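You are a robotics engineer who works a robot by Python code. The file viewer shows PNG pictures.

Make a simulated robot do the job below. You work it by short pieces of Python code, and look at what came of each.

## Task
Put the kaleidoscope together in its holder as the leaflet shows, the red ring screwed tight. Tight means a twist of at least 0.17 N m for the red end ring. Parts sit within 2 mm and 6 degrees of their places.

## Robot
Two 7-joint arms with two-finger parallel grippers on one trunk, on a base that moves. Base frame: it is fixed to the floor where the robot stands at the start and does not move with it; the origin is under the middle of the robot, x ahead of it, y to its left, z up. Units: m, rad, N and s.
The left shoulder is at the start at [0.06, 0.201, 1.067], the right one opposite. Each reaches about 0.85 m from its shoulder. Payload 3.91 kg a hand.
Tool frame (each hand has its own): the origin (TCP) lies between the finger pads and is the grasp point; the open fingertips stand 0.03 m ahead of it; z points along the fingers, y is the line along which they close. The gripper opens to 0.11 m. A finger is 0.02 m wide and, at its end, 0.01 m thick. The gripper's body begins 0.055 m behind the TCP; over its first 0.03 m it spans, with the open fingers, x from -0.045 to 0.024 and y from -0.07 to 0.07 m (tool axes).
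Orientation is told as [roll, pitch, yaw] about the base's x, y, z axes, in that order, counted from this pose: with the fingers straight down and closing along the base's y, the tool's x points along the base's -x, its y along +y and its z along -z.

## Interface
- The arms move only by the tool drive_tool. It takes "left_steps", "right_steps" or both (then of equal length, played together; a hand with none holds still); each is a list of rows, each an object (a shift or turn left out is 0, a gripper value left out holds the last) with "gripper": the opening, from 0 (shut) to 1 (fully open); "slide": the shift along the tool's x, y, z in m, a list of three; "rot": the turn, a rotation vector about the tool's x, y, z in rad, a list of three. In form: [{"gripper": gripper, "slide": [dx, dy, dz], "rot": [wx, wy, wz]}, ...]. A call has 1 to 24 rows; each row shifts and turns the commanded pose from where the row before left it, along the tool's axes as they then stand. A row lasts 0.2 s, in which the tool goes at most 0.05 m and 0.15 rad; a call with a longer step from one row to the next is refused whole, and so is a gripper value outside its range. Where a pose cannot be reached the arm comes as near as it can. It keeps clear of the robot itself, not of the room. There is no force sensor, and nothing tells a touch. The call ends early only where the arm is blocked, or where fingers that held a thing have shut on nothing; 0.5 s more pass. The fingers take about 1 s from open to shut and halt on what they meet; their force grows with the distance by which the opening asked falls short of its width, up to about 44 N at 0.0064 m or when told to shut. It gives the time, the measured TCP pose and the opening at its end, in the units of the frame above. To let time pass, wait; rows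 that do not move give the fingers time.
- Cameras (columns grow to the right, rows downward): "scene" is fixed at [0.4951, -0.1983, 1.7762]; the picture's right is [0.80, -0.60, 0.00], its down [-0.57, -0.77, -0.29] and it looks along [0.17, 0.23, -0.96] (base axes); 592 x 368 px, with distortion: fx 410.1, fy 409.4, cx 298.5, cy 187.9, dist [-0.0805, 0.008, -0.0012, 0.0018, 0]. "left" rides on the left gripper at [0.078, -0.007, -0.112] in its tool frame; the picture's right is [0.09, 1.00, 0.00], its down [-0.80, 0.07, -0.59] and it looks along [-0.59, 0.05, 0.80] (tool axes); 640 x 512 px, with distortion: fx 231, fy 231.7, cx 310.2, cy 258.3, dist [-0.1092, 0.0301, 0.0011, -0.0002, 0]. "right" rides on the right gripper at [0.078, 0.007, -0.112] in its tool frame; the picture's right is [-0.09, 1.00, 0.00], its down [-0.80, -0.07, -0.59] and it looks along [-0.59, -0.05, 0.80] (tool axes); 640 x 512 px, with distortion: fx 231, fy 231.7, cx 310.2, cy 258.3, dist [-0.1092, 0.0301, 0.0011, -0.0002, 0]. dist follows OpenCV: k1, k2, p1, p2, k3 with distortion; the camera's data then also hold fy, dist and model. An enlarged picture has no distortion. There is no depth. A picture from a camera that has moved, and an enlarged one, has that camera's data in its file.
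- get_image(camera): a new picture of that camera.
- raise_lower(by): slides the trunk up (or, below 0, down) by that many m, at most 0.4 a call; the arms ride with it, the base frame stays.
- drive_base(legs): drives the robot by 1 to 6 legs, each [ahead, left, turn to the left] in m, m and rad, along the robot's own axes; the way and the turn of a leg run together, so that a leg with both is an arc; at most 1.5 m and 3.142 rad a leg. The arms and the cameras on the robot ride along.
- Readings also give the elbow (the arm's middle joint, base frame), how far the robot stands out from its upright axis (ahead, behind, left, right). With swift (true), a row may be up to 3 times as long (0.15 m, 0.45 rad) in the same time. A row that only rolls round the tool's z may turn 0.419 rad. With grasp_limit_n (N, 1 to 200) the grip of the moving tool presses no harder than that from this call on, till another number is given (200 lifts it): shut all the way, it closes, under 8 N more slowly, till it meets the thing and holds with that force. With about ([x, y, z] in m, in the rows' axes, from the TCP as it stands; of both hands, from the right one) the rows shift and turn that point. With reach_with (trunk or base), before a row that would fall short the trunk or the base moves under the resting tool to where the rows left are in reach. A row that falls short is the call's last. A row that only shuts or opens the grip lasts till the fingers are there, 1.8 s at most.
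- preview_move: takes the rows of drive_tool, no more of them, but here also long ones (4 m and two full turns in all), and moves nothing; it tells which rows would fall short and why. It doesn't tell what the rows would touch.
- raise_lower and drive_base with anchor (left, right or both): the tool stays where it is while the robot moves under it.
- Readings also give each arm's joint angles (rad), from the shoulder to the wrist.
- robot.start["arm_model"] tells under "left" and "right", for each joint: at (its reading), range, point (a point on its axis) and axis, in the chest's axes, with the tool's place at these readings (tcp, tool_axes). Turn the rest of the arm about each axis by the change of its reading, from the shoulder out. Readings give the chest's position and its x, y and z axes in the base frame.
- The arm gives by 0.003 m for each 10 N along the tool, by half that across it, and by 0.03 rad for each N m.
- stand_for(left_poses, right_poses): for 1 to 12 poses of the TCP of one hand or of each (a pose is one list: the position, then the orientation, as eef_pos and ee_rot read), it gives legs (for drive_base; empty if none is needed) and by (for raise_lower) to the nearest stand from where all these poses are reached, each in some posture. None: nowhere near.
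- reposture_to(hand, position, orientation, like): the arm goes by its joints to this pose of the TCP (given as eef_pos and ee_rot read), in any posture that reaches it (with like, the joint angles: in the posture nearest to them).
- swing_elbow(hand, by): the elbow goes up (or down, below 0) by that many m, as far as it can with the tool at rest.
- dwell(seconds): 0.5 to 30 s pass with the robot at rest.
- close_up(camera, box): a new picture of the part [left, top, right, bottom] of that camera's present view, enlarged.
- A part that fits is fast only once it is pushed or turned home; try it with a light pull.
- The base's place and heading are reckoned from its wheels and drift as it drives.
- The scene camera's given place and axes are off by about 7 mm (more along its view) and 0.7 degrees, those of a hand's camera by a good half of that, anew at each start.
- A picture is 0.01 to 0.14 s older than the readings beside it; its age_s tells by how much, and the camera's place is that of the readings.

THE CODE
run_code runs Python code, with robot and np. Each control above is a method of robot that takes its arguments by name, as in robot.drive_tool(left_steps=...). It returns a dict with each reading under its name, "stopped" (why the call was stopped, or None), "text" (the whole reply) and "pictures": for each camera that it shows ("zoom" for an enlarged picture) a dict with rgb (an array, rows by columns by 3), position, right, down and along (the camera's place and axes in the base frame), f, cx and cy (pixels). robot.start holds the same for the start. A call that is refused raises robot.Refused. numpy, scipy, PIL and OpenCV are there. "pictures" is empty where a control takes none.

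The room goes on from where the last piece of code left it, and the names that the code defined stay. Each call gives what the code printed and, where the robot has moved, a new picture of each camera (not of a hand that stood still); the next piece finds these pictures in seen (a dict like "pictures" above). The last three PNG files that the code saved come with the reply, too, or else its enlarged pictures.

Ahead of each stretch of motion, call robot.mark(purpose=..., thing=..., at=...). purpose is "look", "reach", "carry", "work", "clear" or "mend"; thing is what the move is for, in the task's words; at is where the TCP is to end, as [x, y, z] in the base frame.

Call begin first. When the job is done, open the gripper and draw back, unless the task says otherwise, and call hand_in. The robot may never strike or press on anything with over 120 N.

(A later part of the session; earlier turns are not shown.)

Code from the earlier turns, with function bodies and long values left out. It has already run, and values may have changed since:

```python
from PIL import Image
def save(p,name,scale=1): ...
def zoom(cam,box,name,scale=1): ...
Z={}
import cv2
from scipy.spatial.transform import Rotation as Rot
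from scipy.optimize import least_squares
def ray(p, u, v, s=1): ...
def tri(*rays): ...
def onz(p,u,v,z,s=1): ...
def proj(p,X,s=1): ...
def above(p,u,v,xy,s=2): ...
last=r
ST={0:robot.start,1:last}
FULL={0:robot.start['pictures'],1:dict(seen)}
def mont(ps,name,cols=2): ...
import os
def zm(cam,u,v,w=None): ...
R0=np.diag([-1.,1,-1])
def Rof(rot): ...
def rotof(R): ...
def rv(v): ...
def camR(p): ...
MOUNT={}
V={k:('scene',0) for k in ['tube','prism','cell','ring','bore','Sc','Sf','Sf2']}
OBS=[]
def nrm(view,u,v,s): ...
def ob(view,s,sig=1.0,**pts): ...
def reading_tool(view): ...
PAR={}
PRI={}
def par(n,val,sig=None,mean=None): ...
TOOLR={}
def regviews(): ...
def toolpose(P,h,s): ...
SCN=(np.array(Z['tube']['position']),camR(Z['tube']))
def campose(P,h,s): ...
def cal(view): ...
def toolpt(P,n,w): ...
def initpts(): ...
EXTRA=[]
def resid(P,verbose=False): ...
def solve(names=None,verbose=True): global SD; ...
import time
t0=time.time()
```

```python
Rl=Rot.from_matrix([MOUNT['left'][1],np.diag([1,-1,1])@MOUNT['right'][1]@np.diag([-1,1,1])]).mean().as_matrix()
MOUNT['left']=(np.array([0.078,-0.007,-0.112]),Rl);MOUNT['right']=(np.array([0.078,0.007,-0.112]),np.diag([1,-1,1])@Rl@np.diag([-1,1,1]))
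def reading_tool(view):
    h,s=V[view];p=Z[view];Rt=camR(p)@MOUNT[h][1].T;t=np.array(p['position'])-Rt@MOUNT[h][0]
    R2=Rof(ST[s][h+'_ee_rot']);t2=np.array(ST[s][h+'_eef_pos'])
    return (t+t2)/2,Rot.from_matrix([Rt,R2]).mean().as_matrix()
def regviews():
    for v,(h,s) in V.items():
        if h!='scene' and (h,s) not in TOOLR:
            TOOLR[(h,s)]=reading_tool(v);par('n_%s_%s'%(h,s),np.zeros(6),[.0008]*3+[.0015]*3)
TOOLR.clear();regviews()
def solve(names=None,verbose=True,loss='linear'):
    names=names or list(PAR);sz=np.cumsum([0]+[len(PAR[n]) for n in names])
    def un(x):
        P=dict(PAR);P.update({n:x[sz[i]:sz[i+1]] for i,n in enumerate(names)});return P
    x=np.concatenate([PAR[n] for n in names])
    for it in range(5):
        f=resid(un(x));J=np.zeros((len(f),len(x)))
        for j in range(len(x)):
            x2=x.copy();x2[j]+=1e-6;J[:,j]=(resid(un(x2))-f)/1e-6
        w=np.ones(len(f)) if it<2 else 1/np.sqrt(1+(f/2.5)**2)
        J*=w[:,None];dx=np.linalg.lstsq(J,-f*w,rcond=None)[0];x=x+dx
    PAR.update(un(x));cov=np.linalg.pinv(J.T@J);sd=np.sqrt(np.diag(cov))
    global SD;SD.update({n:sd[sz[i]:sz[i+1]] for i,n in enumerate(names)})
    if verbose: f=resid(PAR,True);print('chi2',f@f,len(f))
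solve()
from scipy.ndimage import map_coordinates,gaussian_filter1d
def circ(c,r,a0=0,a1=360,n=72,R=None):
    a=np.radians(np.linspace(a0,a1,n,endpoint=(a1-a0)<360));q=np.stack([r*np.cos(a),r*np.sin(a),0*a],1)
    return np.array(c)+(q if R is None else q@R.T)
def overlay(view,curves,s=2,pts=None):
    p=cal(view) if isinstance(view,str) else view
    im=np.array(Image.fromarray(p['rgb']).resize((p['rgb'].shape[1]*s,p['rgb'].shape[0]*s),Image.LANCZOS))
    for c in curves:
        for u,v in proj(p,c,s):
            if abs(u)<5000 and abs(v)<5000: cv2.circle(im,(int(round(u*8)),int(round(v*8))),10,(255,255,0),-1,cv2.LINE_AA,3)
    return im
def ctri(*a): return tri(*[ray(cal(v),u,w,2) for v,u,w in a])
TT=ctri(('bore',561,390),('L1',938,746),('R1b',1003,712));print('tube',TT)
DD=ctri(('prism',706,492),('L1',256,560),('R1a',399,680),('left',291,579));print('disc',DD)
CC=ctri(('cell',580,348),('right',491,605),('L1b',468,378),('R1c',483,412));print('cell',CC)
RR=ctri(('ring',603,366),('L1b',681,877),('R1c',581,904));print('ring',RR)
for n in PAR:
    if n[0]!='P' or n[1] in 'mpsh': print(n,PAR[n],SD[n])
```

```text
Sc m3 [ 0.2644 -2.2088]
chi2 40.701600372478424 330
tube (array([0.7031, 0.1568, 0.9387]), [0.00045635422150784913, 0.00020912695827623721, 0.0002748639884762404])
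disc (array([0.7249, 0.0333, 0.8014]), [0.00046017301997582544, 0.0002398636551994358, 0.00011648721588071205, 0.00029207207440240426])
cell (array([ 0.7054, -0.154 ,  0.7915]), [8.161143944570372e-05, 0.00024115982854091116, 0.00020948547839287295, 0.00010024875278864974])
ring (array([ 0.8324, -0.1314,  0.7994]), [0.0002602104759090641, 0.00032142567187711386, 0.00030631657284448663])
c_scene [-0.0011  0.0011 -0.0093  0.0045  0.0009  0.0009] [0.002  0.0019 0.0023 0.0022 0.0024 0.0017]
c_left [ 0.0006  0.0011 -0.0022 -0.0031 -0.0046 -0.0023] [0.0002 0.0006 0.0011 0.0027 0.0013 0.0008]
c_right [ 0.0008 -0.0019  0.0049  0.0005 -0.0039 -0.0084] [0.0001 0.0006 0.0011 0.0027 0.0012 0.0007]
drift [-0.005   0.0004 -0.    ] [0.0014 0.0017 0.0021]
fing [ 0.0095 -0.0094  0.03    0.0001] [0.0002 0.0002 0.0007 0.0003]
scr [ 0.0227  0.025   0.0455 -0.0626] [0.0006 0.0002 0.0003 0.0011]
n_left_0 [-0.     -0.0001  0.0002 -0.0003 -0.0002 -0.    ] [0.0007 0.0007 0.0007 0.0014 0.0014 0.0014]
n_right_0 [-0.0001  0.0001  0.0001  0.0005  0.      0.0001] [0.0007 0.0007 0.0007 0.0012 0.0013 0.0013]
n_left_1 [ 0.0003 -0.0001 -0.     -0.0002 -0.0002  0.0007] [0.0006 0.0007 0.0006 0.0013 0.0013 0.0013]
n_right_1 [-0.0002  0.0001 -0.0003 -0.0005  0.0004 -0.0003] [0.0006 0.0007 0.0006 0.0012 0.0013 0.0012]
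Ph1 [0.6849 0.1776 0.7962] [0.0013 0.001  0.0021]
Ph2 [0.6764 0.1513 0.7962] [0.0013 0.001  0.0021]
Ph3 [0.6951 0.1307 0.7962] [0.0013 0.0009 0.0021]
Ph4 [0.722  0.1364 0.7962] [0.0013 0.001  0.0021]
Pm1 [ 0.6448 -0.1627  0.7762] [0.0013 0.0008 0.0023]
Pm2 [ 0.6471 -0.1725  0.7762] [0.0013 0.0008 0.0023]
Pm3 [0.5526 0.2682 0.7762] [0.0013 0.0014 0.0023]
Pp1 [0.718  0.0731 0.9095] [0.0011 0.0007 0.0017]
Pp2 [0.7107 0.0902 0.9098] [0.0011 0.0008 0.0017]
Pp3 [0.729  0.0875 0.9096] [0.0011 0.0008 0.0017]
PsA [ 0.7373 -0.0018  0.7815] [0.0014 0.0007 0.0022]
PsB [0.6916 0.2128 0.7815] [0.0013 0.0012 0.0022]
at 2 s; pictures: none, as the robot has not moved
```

```python
def edges(p,X,k=5,sign=None,chan=None,closed=False,tang=None,sm=1.0):
    uv=proj(p,X);t=(np.gradient(uv,axis=0) if tang is None else proj(p,X+tang*1e-4)-uv);t/=np.linalg.norm(t,axis=1)[:,None];n=np.stack([t[:,1],-t[:,0]],1)
    im=(p['rgb'].astype(float)/255)**1.0*255;ss=np.arange(-k-3,k+3.01,0.25);out=[];keep=[]
    for i in range(len(uv)):
        if not(k+4<uv[i,0]<im.shape[1]-k-4 and k+4<uv[i,1]<im.shape[0]-k-4): continue
        pr=0
        for o in (-1.5,-.5,.5,1.5):
            q=uv[i]+o*t[i]+ss[:,None]*n[i]
            pr=pr+np.stack([map_coordinates(im[...,c],[q[:,1],q[:,0]],order=1) for c in range(3)],1)/4
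        g=gaussian_filter1d(pr,4*sm,axis=0,order=1)*4
        m=np.linalg.norm(g,axis=1) if chan is None else np.abs(g@np.array(chan))
        j=12+np.argmax(m[12:-12])
        if j in (12,len(m)-13) or m[j]<1.0: continue
        d=(m[j-1]-m[j+1])/(2*(m[j-1]-2*m[j]+m[j+1]))
        out.append(uv[i]+(ss[j]+d*.25)*n[i]);keep.append(i)
    return np.array(out),np.array(keep,int)
CE={} # (view,centre,radius) -> normalised pts, weights
def meas(view,cn,rn,a0=0,a1=360,k=4,chan=None,n=48):
    p=cal(view);X=circ(PAR[cn],PAR[rn][0],a0,a1,n);rad=(X-PAR[cn])/PAR[rn][0];tg=np.cross([0,0,1],rad)
    uv,keep=edges(p,X,k,chan=chan,tang=tg)
    u0=proj(p,X);t=proj(p,X+tg*1e-4)-u0;t/=np.linalg.norm(t,axis=1)[:,None];d=(proj(p,X+rad*1e-4)-u0)/1e-4
    w=np.abs(d[:,0]*t[:,1]-d[:,1]*t[:,0])[keep]
    CE[(view,cn,rn)]=(np.c_[(uv[:,0]-p['cx'])/p['f'],(uv[:,1]-p['cy'])/p['f'],np.ones(len(uv))],w/1.0)
def circres(P,cp,detail=False):
    out=[]
    for (view,cn,rn),(xy,w) in CE.items():
        t,R=cp(V[view]);d=xy@R.T;c=P[cn];X=t+d*((c[2]-t[2])/d[:,2])[:,None]
        e=(np.linalg.norm(X-c,axis=1)-P[rn][0])*w;out.append(e)
        if detail: print(view,cn,rn,len(e),'med %.2f mad %.2f'%(np.median(e),np.median(np.abs(e-np.median(e)))))
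    return np.concatenate(out)
EXTRA[:]=[circres]
par('T',TT[0]);par('Ti',0.0179);par('To',0.021)
par('D',DD[0]);par('Di',0.0135);par('Do',0.0168)
par('C',CC[0]);par('Ci',0.014);par('G',RR[0]);par('Gi',0.014);par('Go',0.0255)
for it in range(2):
    k=5 if it==0 else 3
    for v in ['bore','L1','R1b']: meas(v,'T','Ti',k=k);meas(v,'T','To',k=k)
    for v in ['prism','L1','R1a','left']: meas(v,'D','Di',k=3)
    for v in ['cell','right','L1b','R1c']: meas(v,'C','Ci',k=3,chan=[-.7,1,-.3])
    for v in ['ring','L1b','R1c','L1f1']: meas(v,'G','Gi',k=3);meas(v,'G','Go',k=3)
    solve(['T','Ti','To','D','Di','C','Ci','G','Gi','Go'],False)
solve();circres(PAR,lambda k:campose(PAR,*k),True)
for n in ['T','Ti','To','D','Di','C','Ci','G','Gi','Go','Pm1','Pp1','Pp2','Pp3','c_left','c_right']: print(n,PAR[n],SD[n])
print((PAR['Ph1']+PAR['Ph4'])/2)
def cyl(c,r,h,n=60): return [circ(c,r,n=n),circ(np.array(c)-[0,0,h],r,n=n)]
mod=cyl(PAR['T'],PAR['Ti'][0],0.014)+cyl(PAR['T'],PAR['To'][0],0.010)+cyl(PAR['D'],0.0175,0.006)+cyl(PAR['C'],0.0175,0.015)+cyl(PAR['G'],PAR['Go'][0],0.023)
Image.fromarray(overlay('R1b',mod)).save('a.png');Image.fromarray(overlay('R1a',mod)).save('b.png');Image.fromarray(overlay('L1b',mod)).save('c.png')
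```

```text
Sc m3 [ 0.0317 -3.0117]
chi2 242.81317881535452 1376
bore T Ti 48 med 0.13 mad 0.17
bore T To 46 med -0.29 mad 0.24
L1 T Ti 48 med -0.24 mad 0.29
L1 T To 45 med -0.17 mad 0.30
R1b T Ti 48 med 0.03 mad 0.05
R1b T To 43 med -0.21 mad 0.09
prism D Di 48 med 0.04 mad 0.11
L1 D Di 48 med -0.06 mad 0.04
R1a D Di 48 med 0.05 mad 0.05
left D Di 48 med -0.07 mad 0.03
cell C Ci 48 med 0.15 mad 0.09
right C Ci 48 med -0.06 mad 0.08
L1b C Ci 48 med -0.20 mad 0.05
R1c C Ci 48 med 0.05 mad 0.10
ring G Gi 48 med 0.35 mad 0.34
ring G Go 48 med -0.17 mad 0.15
L1b G Gi 48 med -0.30 mad 0.12
L1b G Go 48 med 0.05 mad 0.21
R1c G Gi 48 med -0.14 mad 0.18
R1c G Go 48 med -0.08 mad 0.09
L1f1 G Gi 48 med 0.03 mad 0.14
L1f1 G Go 48 med -0.10 mad 0.11
T [0.7038 0.1567 0.9396] [0.0009 0.0008 0.0015]
Ti [0.0179] [0.0001]
To [0.021] [0.0001]
D [0.7254 0.0334 0.8037] [0.0011 0.0007 0.0019]
Di [0.0139] [0.0001]
C [ 0.706  -0.1537  0.7935] [0.0011 0.0007 0.0019]
Ci [0.0139] [0.0001]
G [ 0.8325 -0.1312  0.8014] [0.0013 0.0007 0.0019]
Gi [0.0138] [0.0001]
Go [0.0256] [0.0001]
Pm1 [ 0.6453 -0.1624  0.7776] [0.001  0.0008 0.002 ]
Pp1 [0.7182 0.073  0.9105] [0.001  0.0007 0.0016]
Pp2 [0.711  0.0901 0.9108] [0.001  0.0008 0.0016]
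Pp3 [0.7292 0.0874 0.9106] [0.001  0.0008 0.0016]
c_left [ 0.0006  0.0008 -0.0025 -0.0055 -0.0049 -0.0025] [0.0001 0.0005 0.0011 0.0019 0.0012 0.0007]
c_right [ 0.0007 -0.0022  0.0046 -0.0014 -0.0036 -0.0082] [0.0001 0.0005 0.0011 0.0019 0.0011 0.0007]
[0.7038 0.1567 0.7976]
at 2 s; pictures: a.png, b.png, c.png
```

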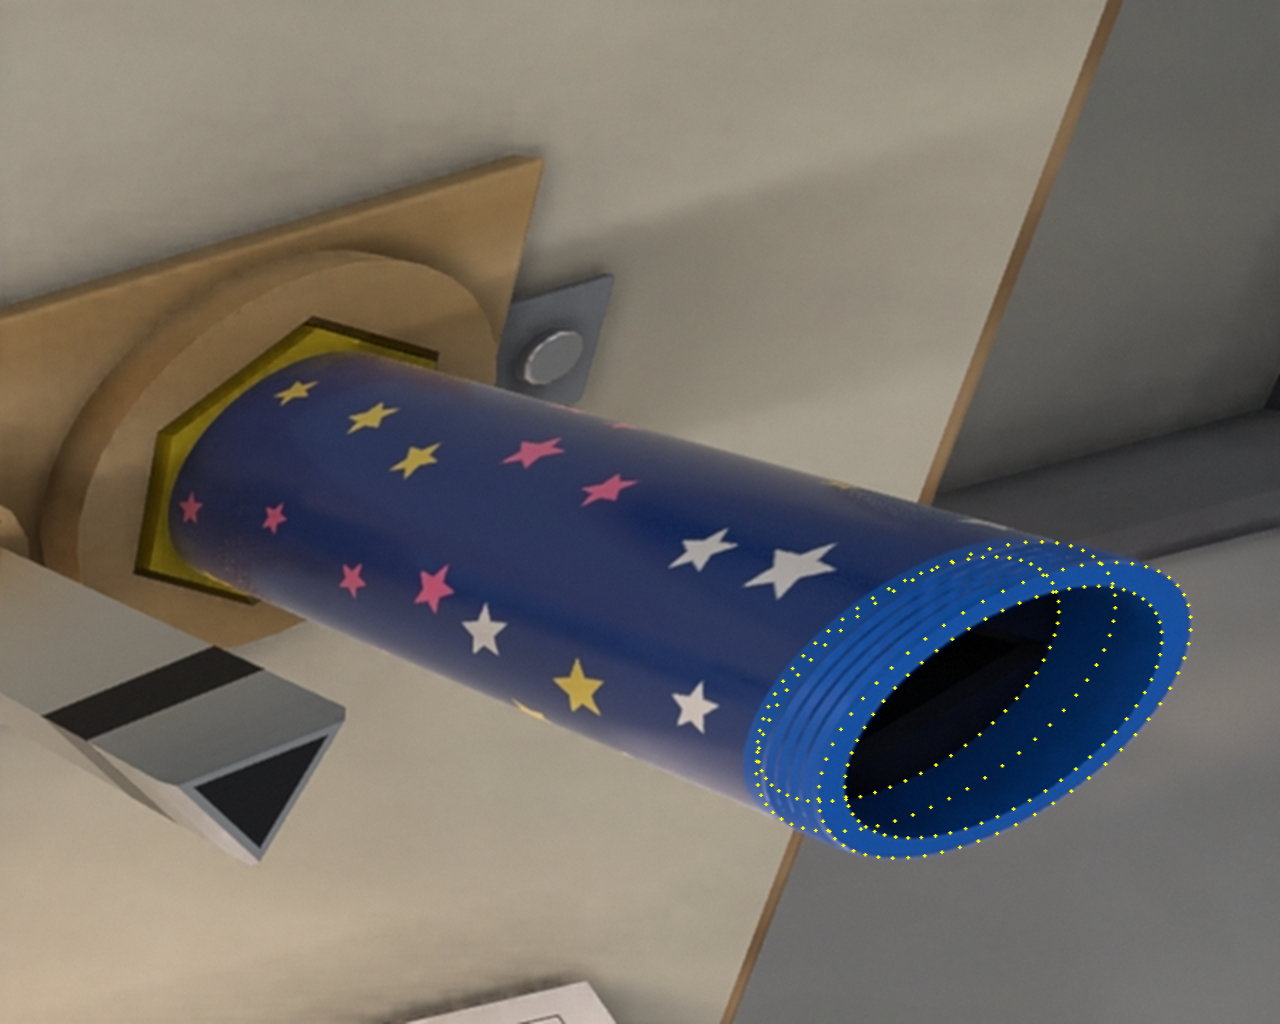

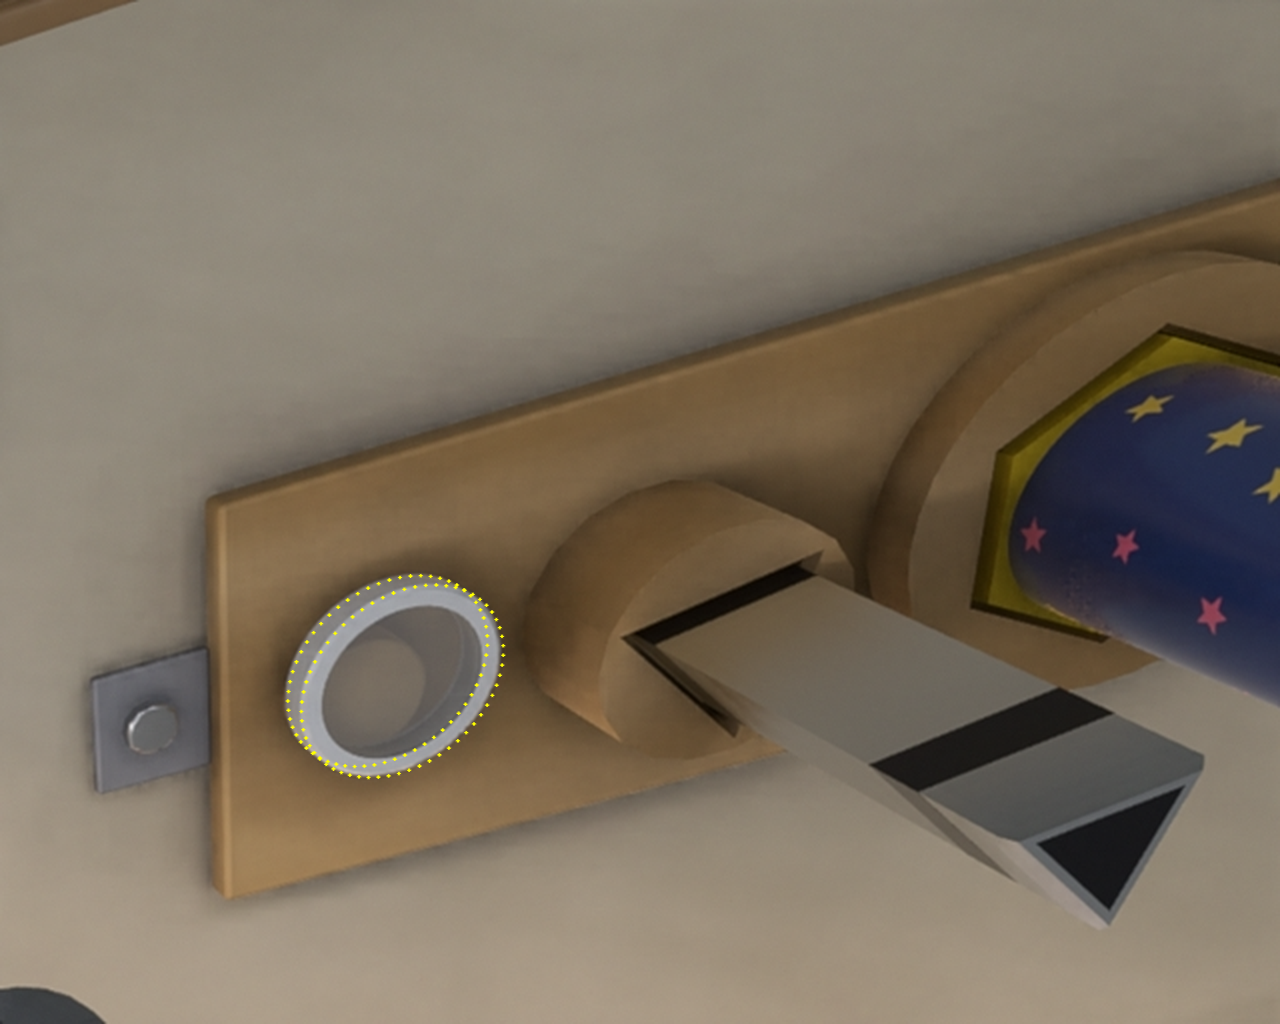

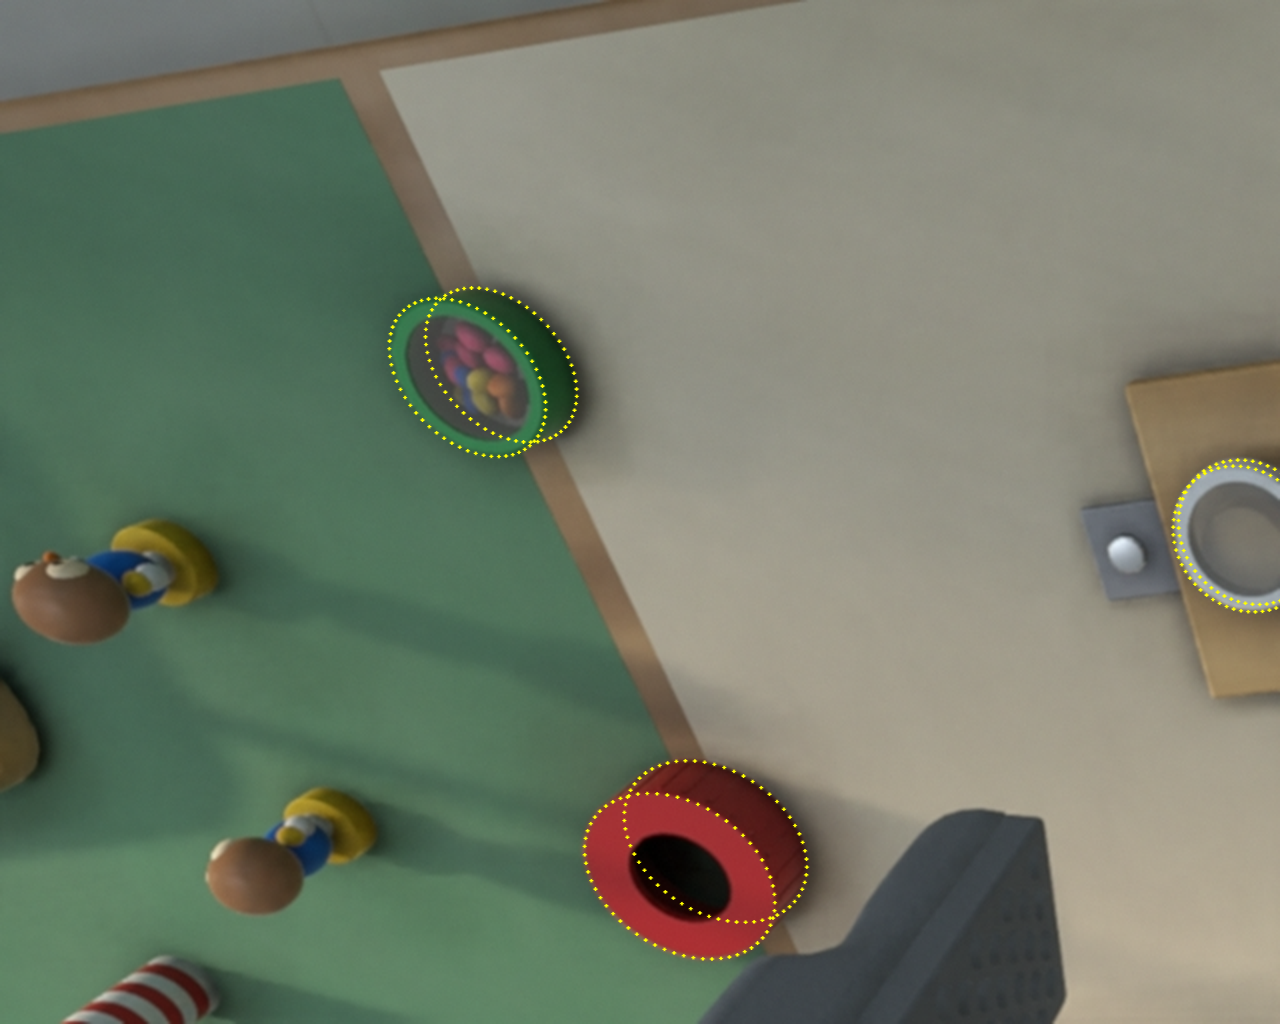

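```python
a=zm('right',338,174,36);b=zm('left',164,152,40);c=zm('scene',455,107,50);d=zm('scene',418,79,50)
mont([a,b,c,d],'a.png')
for p,pts in [(c,None)]: pass
e=zm('scene',400,147,70);f=zm('scene',320,82,50)
g=zm('left',330,187,50);im=np.clip((g['rgb']/255.)**0.6*1.8,0,1)*255;Z['L1t']=g;V['L1t']=('left',1)
mont([e,f,im.astype(np.uint8),zm('right',436,182,40)],'b.png')
```

```text
at 2 s; pictures: a.png, b.png
```

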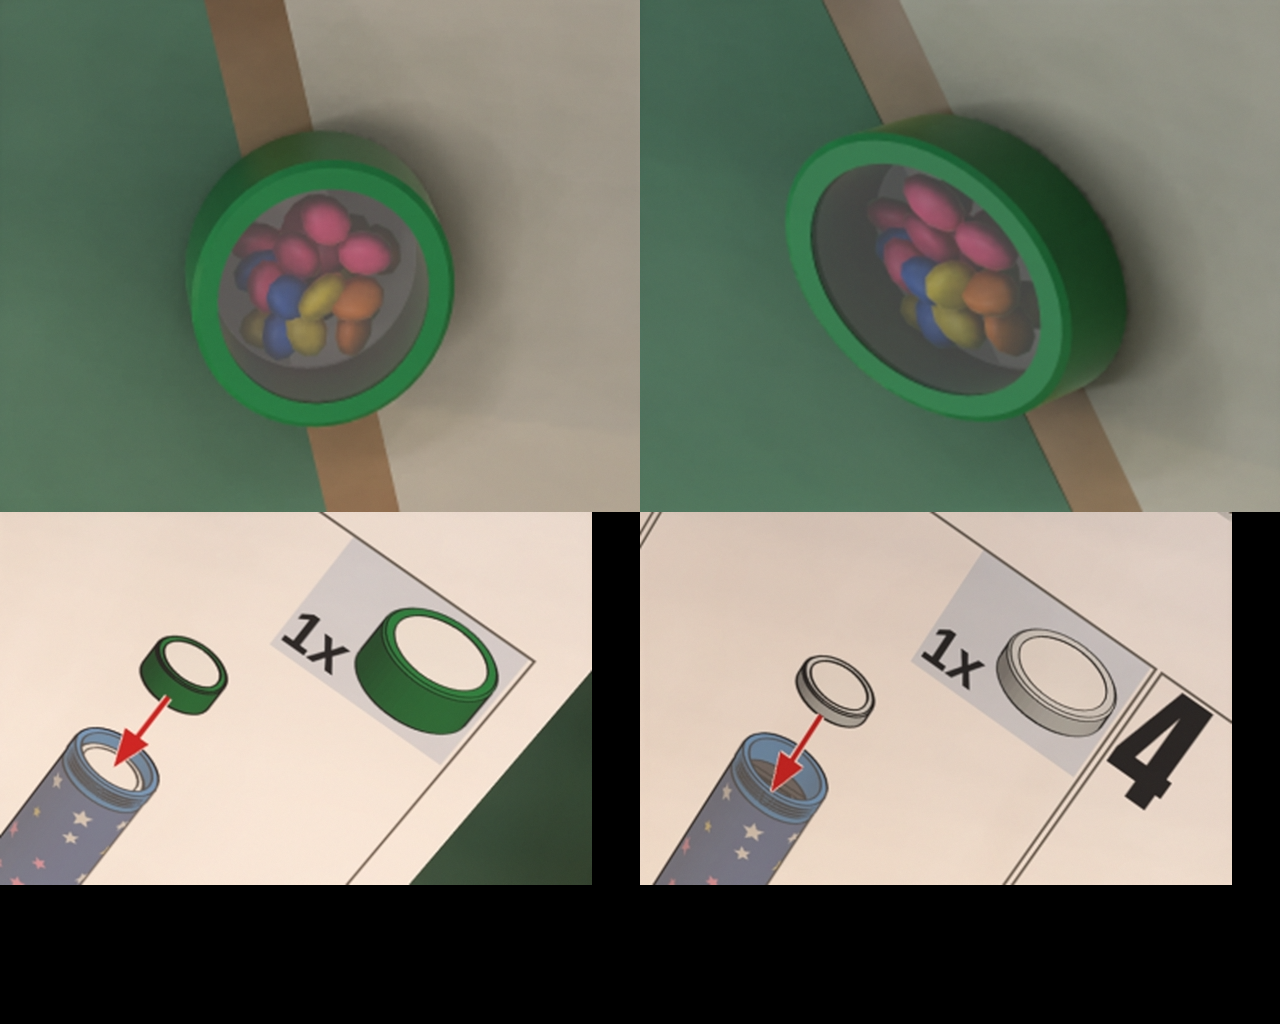

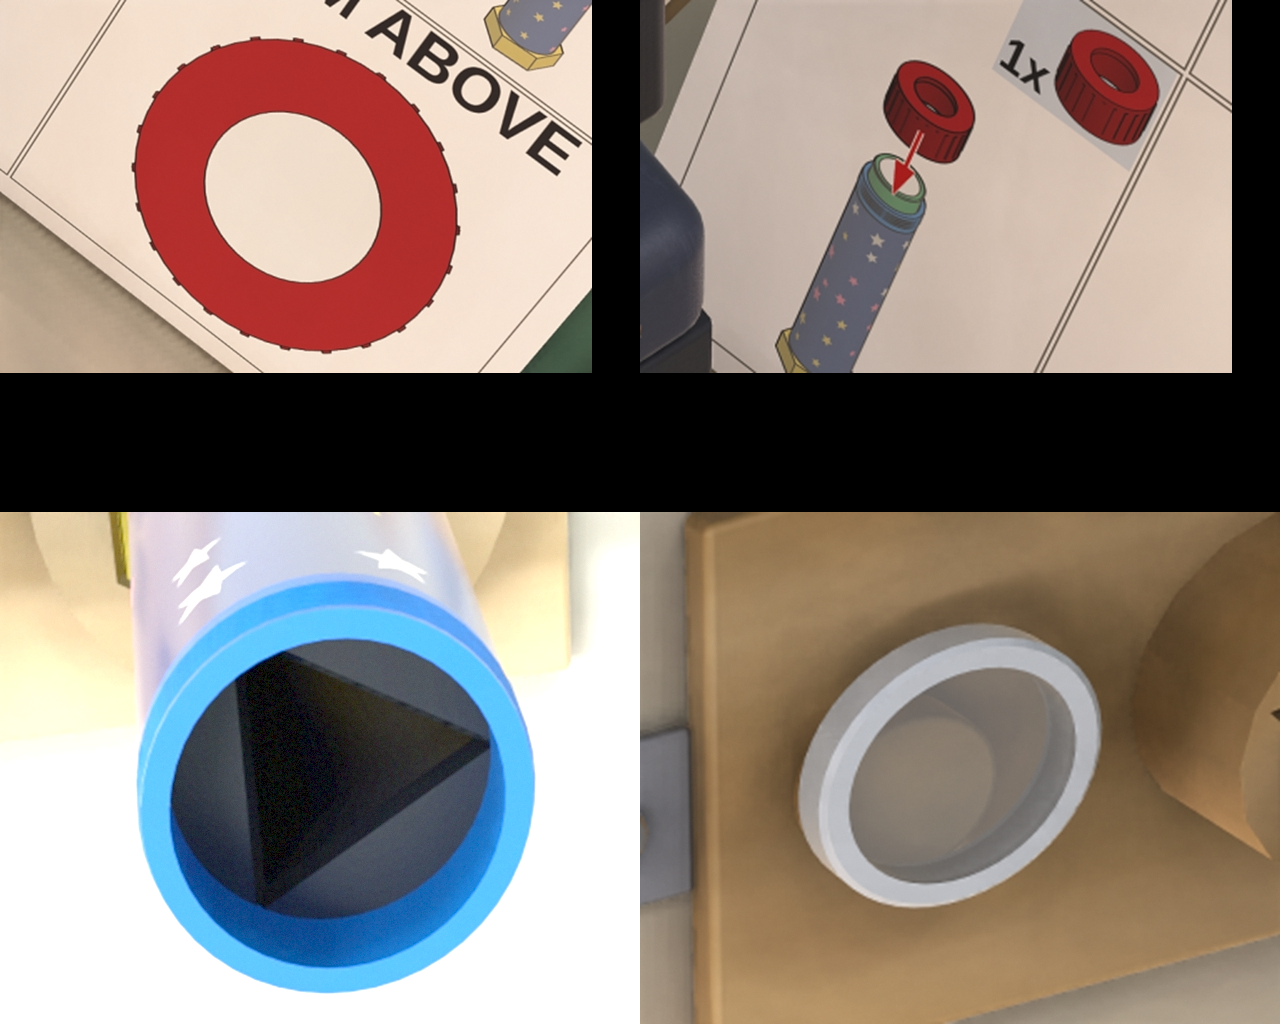

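```python
def mc(p,u,v,r=4): return p['rgb'][v-r:v+r+1,u-r:u+r+1].reshape(-1,3).mean(0)
w=mc(c,440,138,10);bx=(mc(c,360,60)+mc(c,515,150)+mc(c,440,235))/3;print('cell',w,bx,w/bx)
w=mc(d,420,165,10);bx=(mc(d,350,70)+mc(d,495,165)+mc(d,430,245))/3;print('disc',w,bx,w/bx)
T=PAR['T'].copy();zf=T[2]-0.014
for v,u,w,s in [('L1t',262,396,1),('L1t',494,232,1),('bore',437,341,2),('bore',742,397,2)]:
    X=onz(cal(v),u,w,zf,s)-T;print(v,np.hypot(*X[:2]),np.degrees(np.arctan2(X[1],X[0])))
pp=np.array([PAR['Pp%d'%i] for i in (1,2,3)]);PC=pp.mean(0);print('prism',PC,[(np.hypot(*(q-PC)[:2]),np.degrees(np.arctan2(*(q-PC)[[1,0]]))) for q in pp])
kk=np.array([PAR['Pk%d'%i] for i in (1,2,3)]);KC=kk.mean(0);print('socket',KC,[(np.hypot(*(q-KC)[:2]),np.degrees(np.arctan2(*(q-KC)[[1,0]]))) for q in kk])
def trimod(c,r,ang,n=12):
    vs=[np.array(c)+r*np.array([np.cos(np.radians(ang+120*i)),np.sin(np.radians(ang+120*i)),0]) for i in range(4)]
    return np.concatenate([np.linspace(vs[i],vs[i+1],n) for i in range(3)])
Z['R1p']=zm('right',480,188,70);V['R1p']=('right',1);Z['L1p']=zm('left',282,178,60);V['L1p']=('left',1)
mod=[trimod(PC,0.0135,21.5),trimod(PC-[0,0,.002],0.015,21.5),trimod(PC-[0,0,.088],0.015,21.5)]
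Image.fromarray(overlay('R1p',mod)).save('a.png');Image.fromarray(overlay('L1p',mod)).save('b.png')
print('plate',ctri(('L1',109,372),('R1a',221,507),('prism',680,710)))
```

```text
cell [235.7664 219.1746 203.9728] [213.4856 202.5638 197.8765] [1.1044 1.082  1.0308]
disc [219.5873 202.9569 189.1837] [194.3086 185.4115 182.0617] [1.1301 1.0946 1.0391]
L1t 0.018124275688156586 -16.6949550883635
L1t 0.018339338677696677 101.01841420084045
bore 0.01787281970233579 100.53892049777494
bore 0.01834198792973114 -17.6799784487362
prism [0.7195 0.0835 0.9106] [(np.float64(0.010597047015701064), np.float64(-96.7956190916233)), (np.float64(0.010765179707481996), np.float64(142.15986365014476)), (np.float64(0.010513058861661163), np.float64(21.884399631663427))]
socket [0.7195 0.0835 0.8139] [(np.float64(0.018622588568566346), np.float64(-97.70759041620396)), (np.float64(0.018615317531838798), np.float64(142.50292673308738)), (np.float64(0.018678167524913136), np.float64(22.4169635559437))]
plate (array([0.6968, 0.0029, 0.7851]), [0.0002490364270355807, 0.000524624718860276, 0.0006574862319881832])
at 2 s; pictures: a.png, b.png
```

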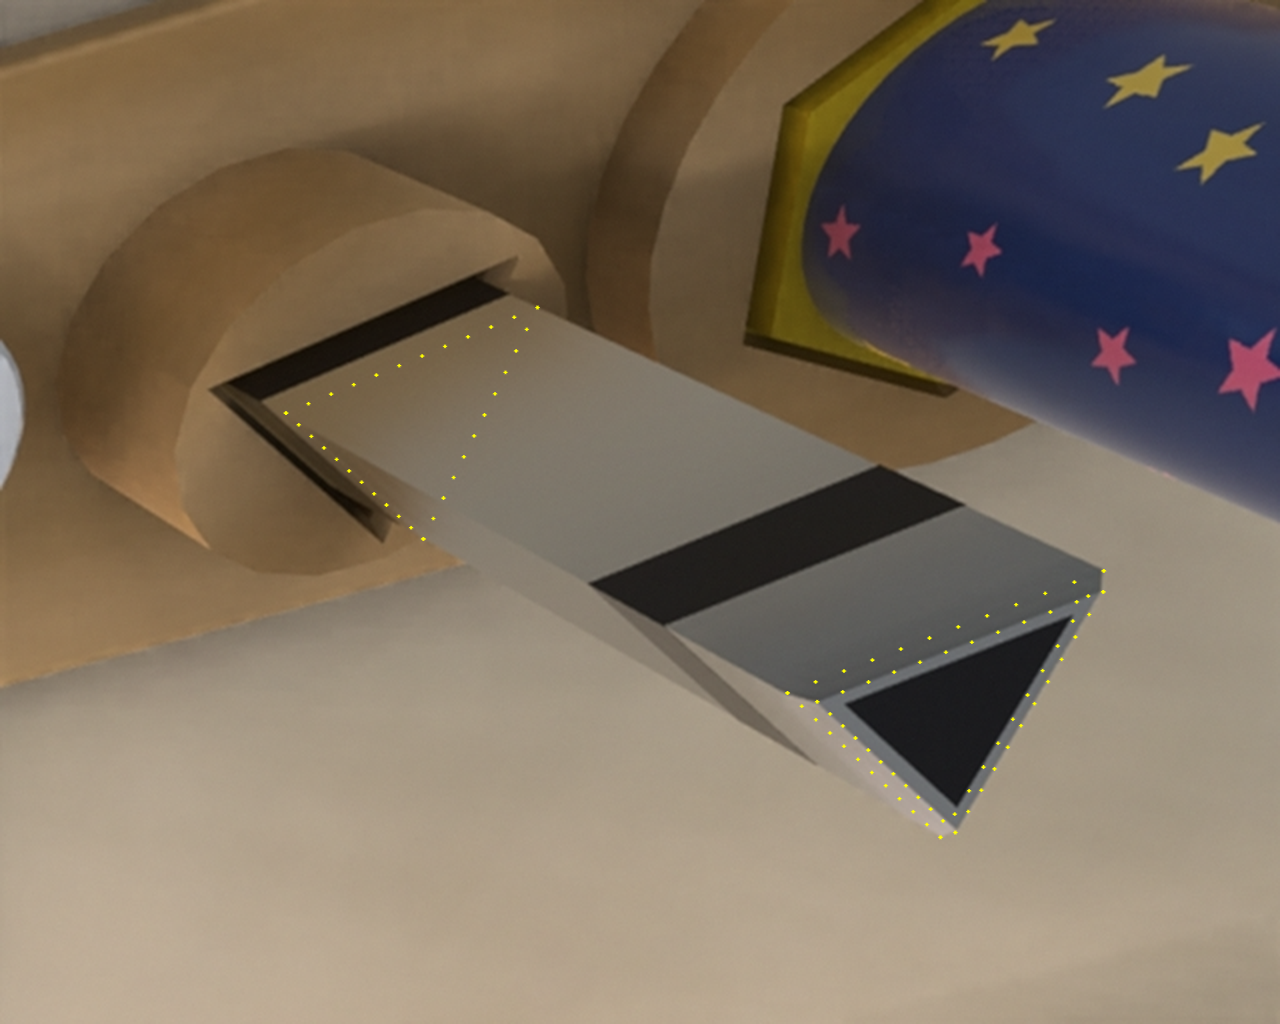

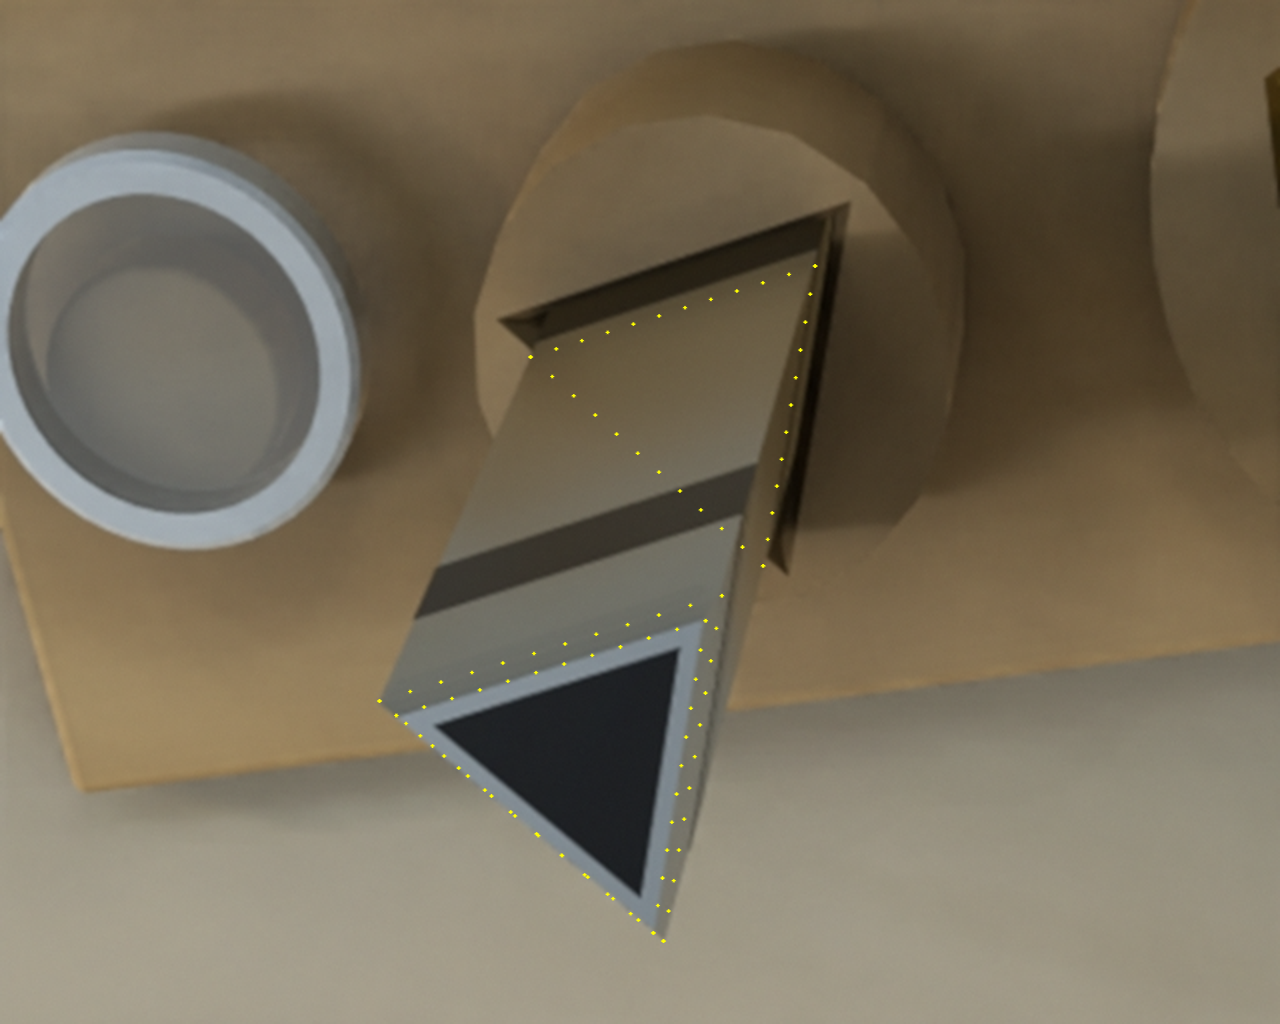

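```python
from scipy.spatial.transform import Slerp
from scipy.special import comb
CUR={h:toolpose(PAR,h,1) for h in ['left','right']}
def Ryaw(deg): return Rof([0,0,np.radians(deg)])
def bez(ctrl,n=400):
    ctrl=np.array(ctrl,float);k=len(ctrl)-1;t=np.linspace(0,1,n)[:,None]
    return sum(comb(k,i)*t**i*(1-t)**(k-i)*ctrl[i] for i in range(k+1))
def prof(n):
    if n<=2: return np.arange(1,n+1)/n
    v=np.minimum(1,np.minimum(np.arange(n)+0.6,np.arange(n)[::-1]+0.4)/max(1.5,n*0.25));return np.cumsum(v)/v.sum()
def plan(h,curve,R1,n,rspan=(0,1)):
    s=np.r_[0,np.cumsum(np.linalg.norm(np.diff(curve,axis=0),axis=1))];s/=max(s[-1],1e-12)
    sl=Slerp([0,1],Rot.from_matrix([CUR[h][1],R1]))
    return [(np.array([np.interp(a,s,curve[:,i]) for i in range(3)]),sl(np.clip((a-rspan[0])/(rspan[1]-rspan[0]),0,1)).as_matrix()) for a in prof(n)]
def torows(h,poses,grip=None):
    t,R=CUR[h];rows=[]
    for i,(t1,R1) in enumerate(poses):
        row={'slide':[float(x) for x in R.T@(t1-t)],'rot':[float(x) for x in Rot.from_matrix(R.T@R1).as_rotvec()]}
        g=grip[i] if isinstance(grip,(list,np.ndarray)) else grip
        if g is not None: row['gripper']=float(g)
        rows.append(row);t,R=t1,R1
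    return rows
SN=1
def brief(r):
    print('stopped:',r['stopped'],'t',r['t'])
    for h in ['left','right']: print(h,r[h+'_eef_pos'],r[h+'_ee_rot'],r[h+'_gripper_width'],r[h+'_joint angles'])
    print('chest',r['chest position'])
def run(left=None,right=None,lg=None,rg=None,**kw):
    global SN,last
    a={}
    if left: a['left_steps']=torows('left',left,lg)
    if right: a['right_steps']=torows('right',right,rg)
    r=robot.drive_tool(**a,**kw)
    if left: CUR['left']=left[-1]
    if right: CUR['right']=right[-1]
    SN+=1;ST[SN]=r;last=r;print('station',SN);brief(r);return r
Rg=Ryaw(-7.6);PG=PC-0.00375*Rg[:,1]+[0,0,0.03-0.013]
tgt=PG+[0,0,0.03];t0=CUR['left'][0]
ps=plan('left',bez([t0,[tgt[0],tgt[1],1.06],tgt]),Rg,8)
print(robot.preview_move(left_steps=torows('left',ps,0.38))['text'])
robot.mark(purpose='reach',thing='mirror prism',at=[float(x) for x in PG])
r=run(left=ps,lg=0.38);print(tgt)
```

```text
every row is in reach
station 2
stopped: None t 4.6
left [0.7177, 0.0805, 0.9575] [0.0, 0.002, -0.125] 0.0422 [-0.365, 0.658, -0.033, 1.679, -0.38, 0.96, 0.461]
right [0.6467, -0.2005, 1.1255] [0.0, 0.001, -0.005] 0.1102 [-0.094, 0.154, 0.201, 1.705, -0.37, 1.403, 0.38]
chest [0.2494, -0.0018, 1.0676]
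[0.719  0.0798 0.9576]
at 5 s; pictures: scene, left
```

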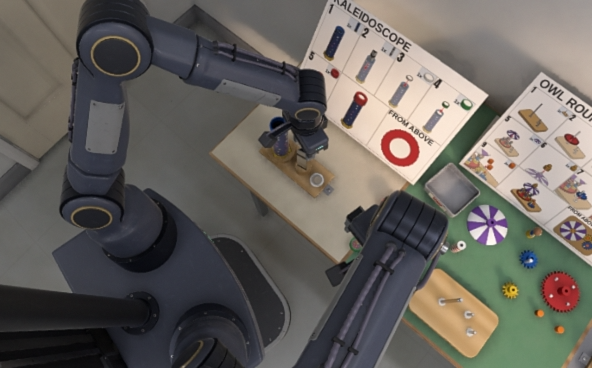

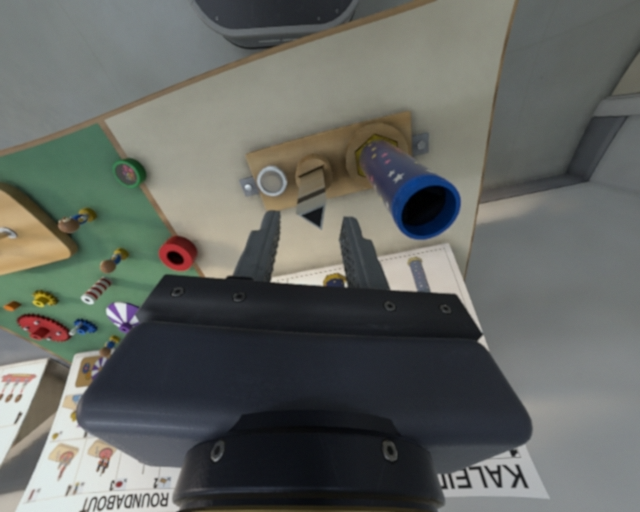

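```python
RS=1 # station of the resting right hand
def look(name,cam,st,X,w=None):
    # enlarged picture centred on world point X
    full=robot.get_image(camera=cam)['pictures'][cam];u,v=proj(full,X)[0]
    Z[name]=zm(cam,u,v,w);V[name]=(cam,st if cam!='scene' else 0);regviews();return Z[name]
look('L2t','left',2,PAR['T']);look('L2d','left',2,PAR['D']);look('L2c','left',2,PAR['C']);look('L2g','left',2,PAR['G'])
look('L2p','left',2,PC+[0,0,0.01],128)
look('R2f','right',1,PC+[0,0,0.02])
for k in (9,4,3):
    meas('L2t','T','Ti',k=k);meas('L2t','T','To',-60,120,k=k);meas('L2d','D','Di',k=min(k,5));meas('L2c','C','Ci',k=min(k,5),chan=[-.7,1,-.3]);meas('L2g','G','Gi',k=min(k,5))
    solve(['n_left_2'],False)
print(toolpose(PAR,'left',2)[0],rotof(toolpose(PAR,'left',2)[1]))
def fingers(h,s,w=None):
    t,R=toolpose(PAR,h,s);w=w or ST[s][h+'_gripper_width'];out=[]
    for sg in (1,-1):
        q=np.array([[0.0095,sg*w/2,0.01],[0.0095,sg*w/2,0.03],[-0.0095,sg*w/2,0.03],[-0.0095,sg*w/2,0.01]])
        out.append(t+np.concatenate([np.linspace(q[i],q[i+1],8) for i in range(3)])@R.T)
    return out
mod=fingers('left',2)+[trimod(PC,0.0106,22.4,3)]
Image.fromarray(overlay('L2p',mod)).save('a.png');Image.fromarray(overlay('R2f',mod)).save('b.png')
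```

```text
[0.7178 0.0804 0.9583] [ 0.0001  0.002  -0.1272]
at 5 s; pictures: a.png, b.png
```

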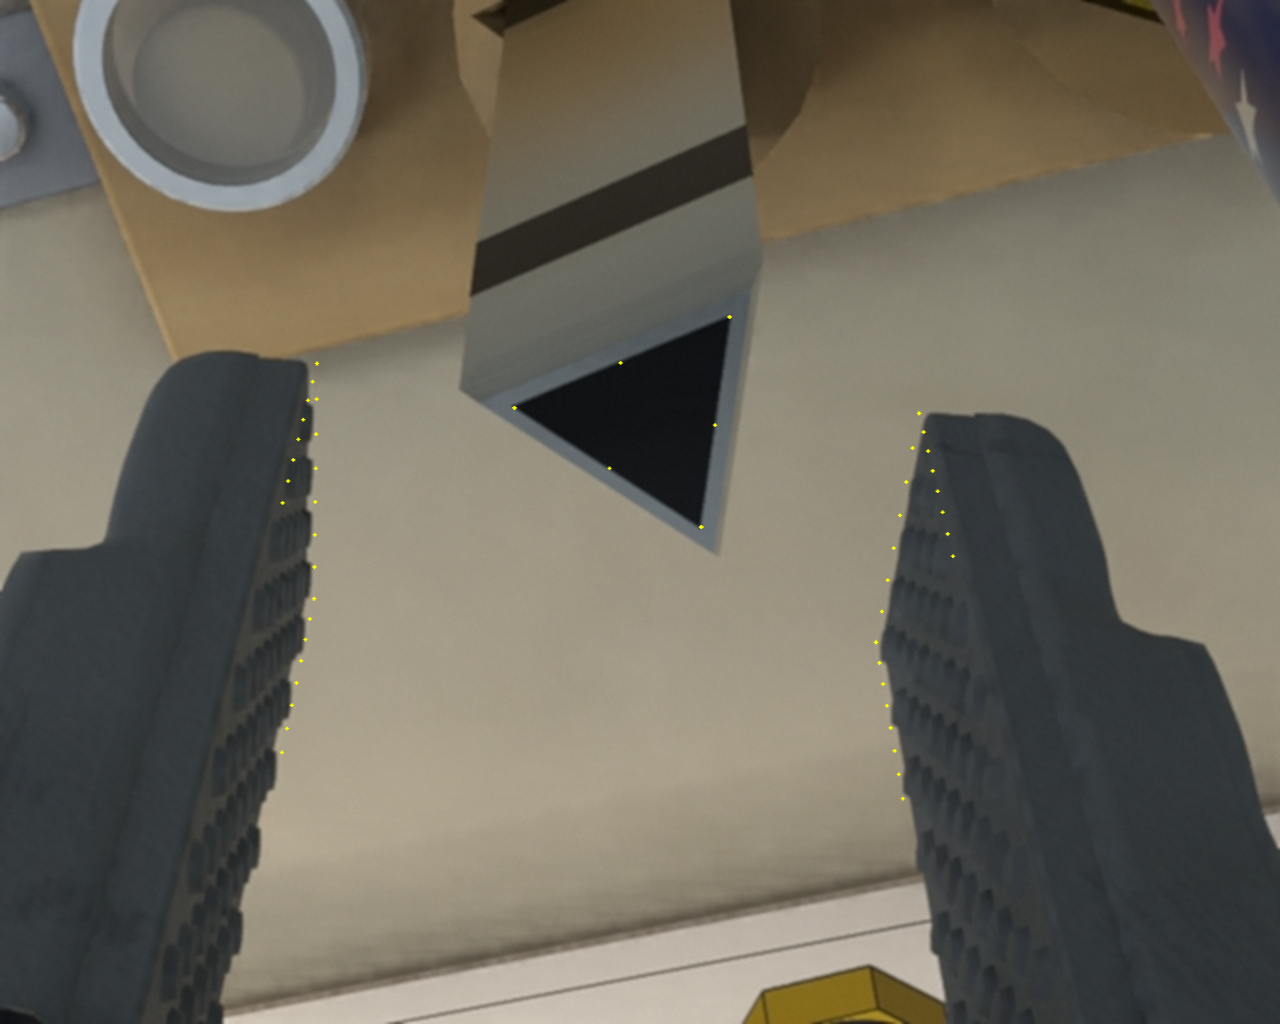

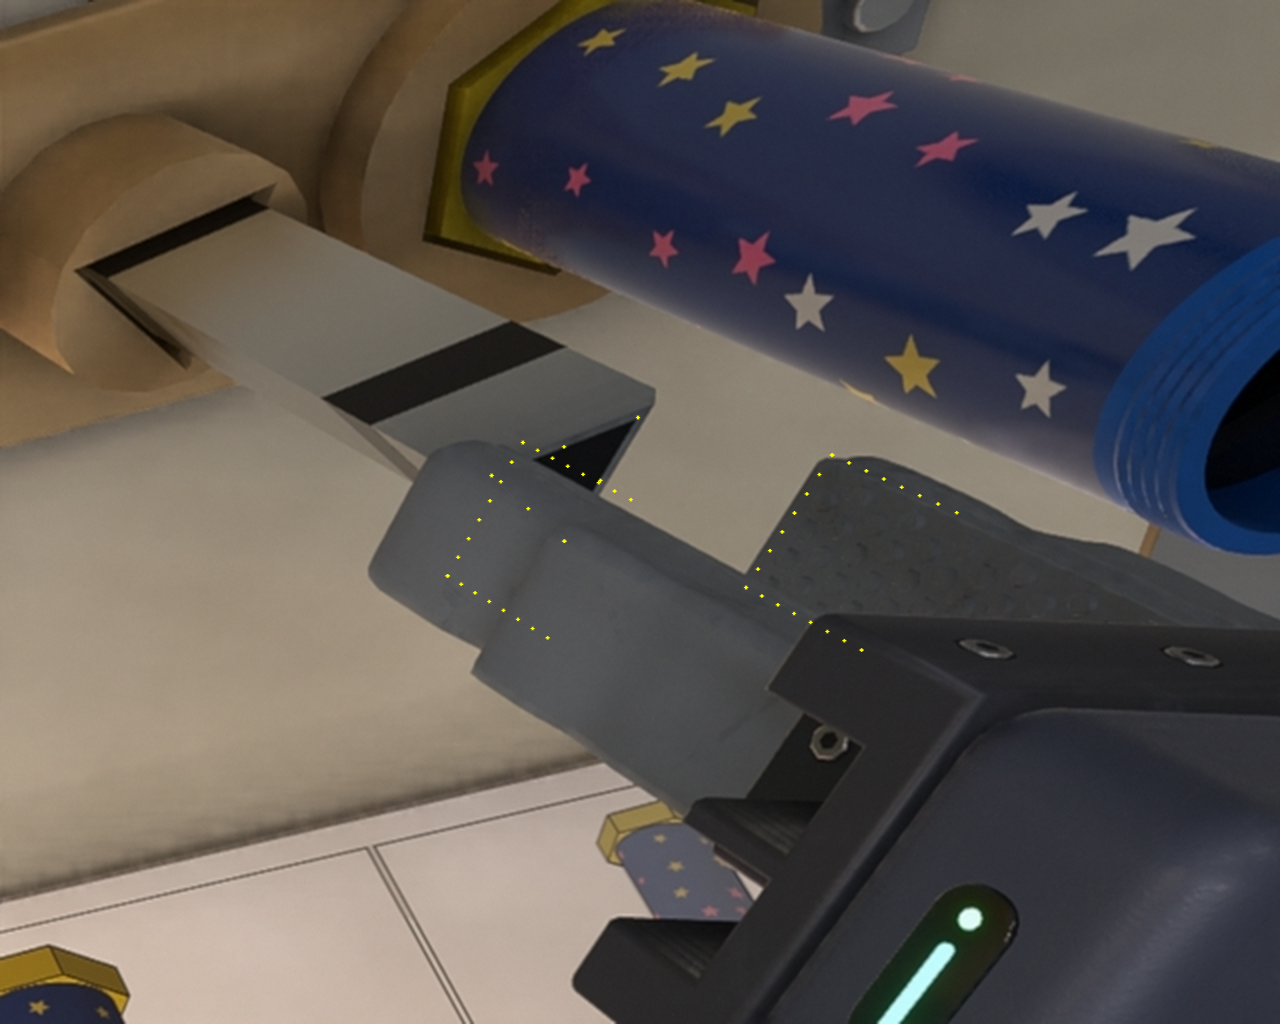

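```python
XO=[] # cross observations of one hand's body screws
def xob(view,hand,st,s,**pts):
    for n,(u,v) in pts.items(): XO.append((view,hand,st,n,*nrm(view,u,v,s),1.0/Z[view]['f']))
def xres(P,cp):
    out=[]
    for view,h,st,n,x,y,sg in XO:
        t,R=cp(V[view]);tt,Rt=toolpose(P,h,st);c=(tt+Rt@toolpt(P,n,0)-t)@R;out+=[(c[0]/c[2]-x)/sg,(c[1]/c[2]-y)/sg]
    return np.array(out)
xob('R2f','left',2,2,Ts2_=(987,647),Ts1_=(1192,655))
ob('L2p',2,p1=(515,407),p2=(731,317),p3=(701,528))
EXTRA[:]=[circres,xres];solve();print(xres(PAR,lambda k:campose(PAR,*k)))
for n in ['T','Ti','To','D','Di','C','G','Pm1','c_left','fing']: print(n,PAR[n],SD[n])
PC=np.mean([PAR['Pp%d'%i] for i in (1,2,3)],0)
CUR['left']=toolpose(PAR,'left',2);print(CUR['left'][0],rotof(CUR['left'][1]))
PG=PC-0.00375*Rg[:,1]+[0,0,0.03-0.0135];print('PG',PG)
ps=plan('left',bez([CUR['left'][0],PG]),Rg,4);ps+=[ps[-1]]*2
r=run(left=ps,lg=[0.38,0.33,0.3,0.3,0.3,0],grasp_limit_n=14)
```

```text
code12:24: RuntimeWarning: invalid value encountered in sqrt
  PAR.update(un(x));cov=np.linalg.pinv(J.T@J);sd=np.sqrt(np.diag(cov))
Sc m3 [ 0.6159 -2.9927]
chi2 279.4984784808963 1631
[-0.2839 -1.1552  0.8442 -1.1249]
T [0.7036 0.1571 0.9392] [0.0008 0.0006 0.0013]
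Ti [0.0179] [0.]
To [0.021] [0.0001]
D [0.7253 0.0336 0.8032] [0.0008 0.0005 0.0015]
Di [0.0139] [0.]
C [ 0.7061 -0.1536  0.7928] [0.0009 0.0006 0.0016]
G [ 0.8326 -0.131   0.801 ] [0.001  0.0006 0.0016]
Pm1 [ 0.6453 -0.1624  0.7768] [0.0009 0.0007 0.0017]
c_left [ 0.0005  0.0008 -0.0028 -0.006  -0.0046 -0.0022] [0.0001 0.0005 0.0011 0.0015 0.0011 0.0007]
fing [ 0.0095 -0.0095  0.03    0.0002] [0.0002 0.0002 0.0007 0.0003]
[0.7177 0.0807 0.9578] [ 0.0003  0.0022 -0.1265]
PG [0.7189 0.0801 0.9268]
station 3
stopped: None t 6.9
left [0.7167, 0.0802, 0.9296] [-0.004, -0.001, -0.137] 0.0216 [-0.349, 0.71, -0.044, 1.703, -0.396, 0.878, 0.461]
right [0.6467, -0.2005, 1.1255] [0.0, 0.001, -0.005] 0.1102 [-0.094, 0.154, 0.201, 1.707, -0.37, 1.403, 0.38]
chest [0.2495, -0.0018, 1.0676]
at 7 s; pictures: scene, left
```

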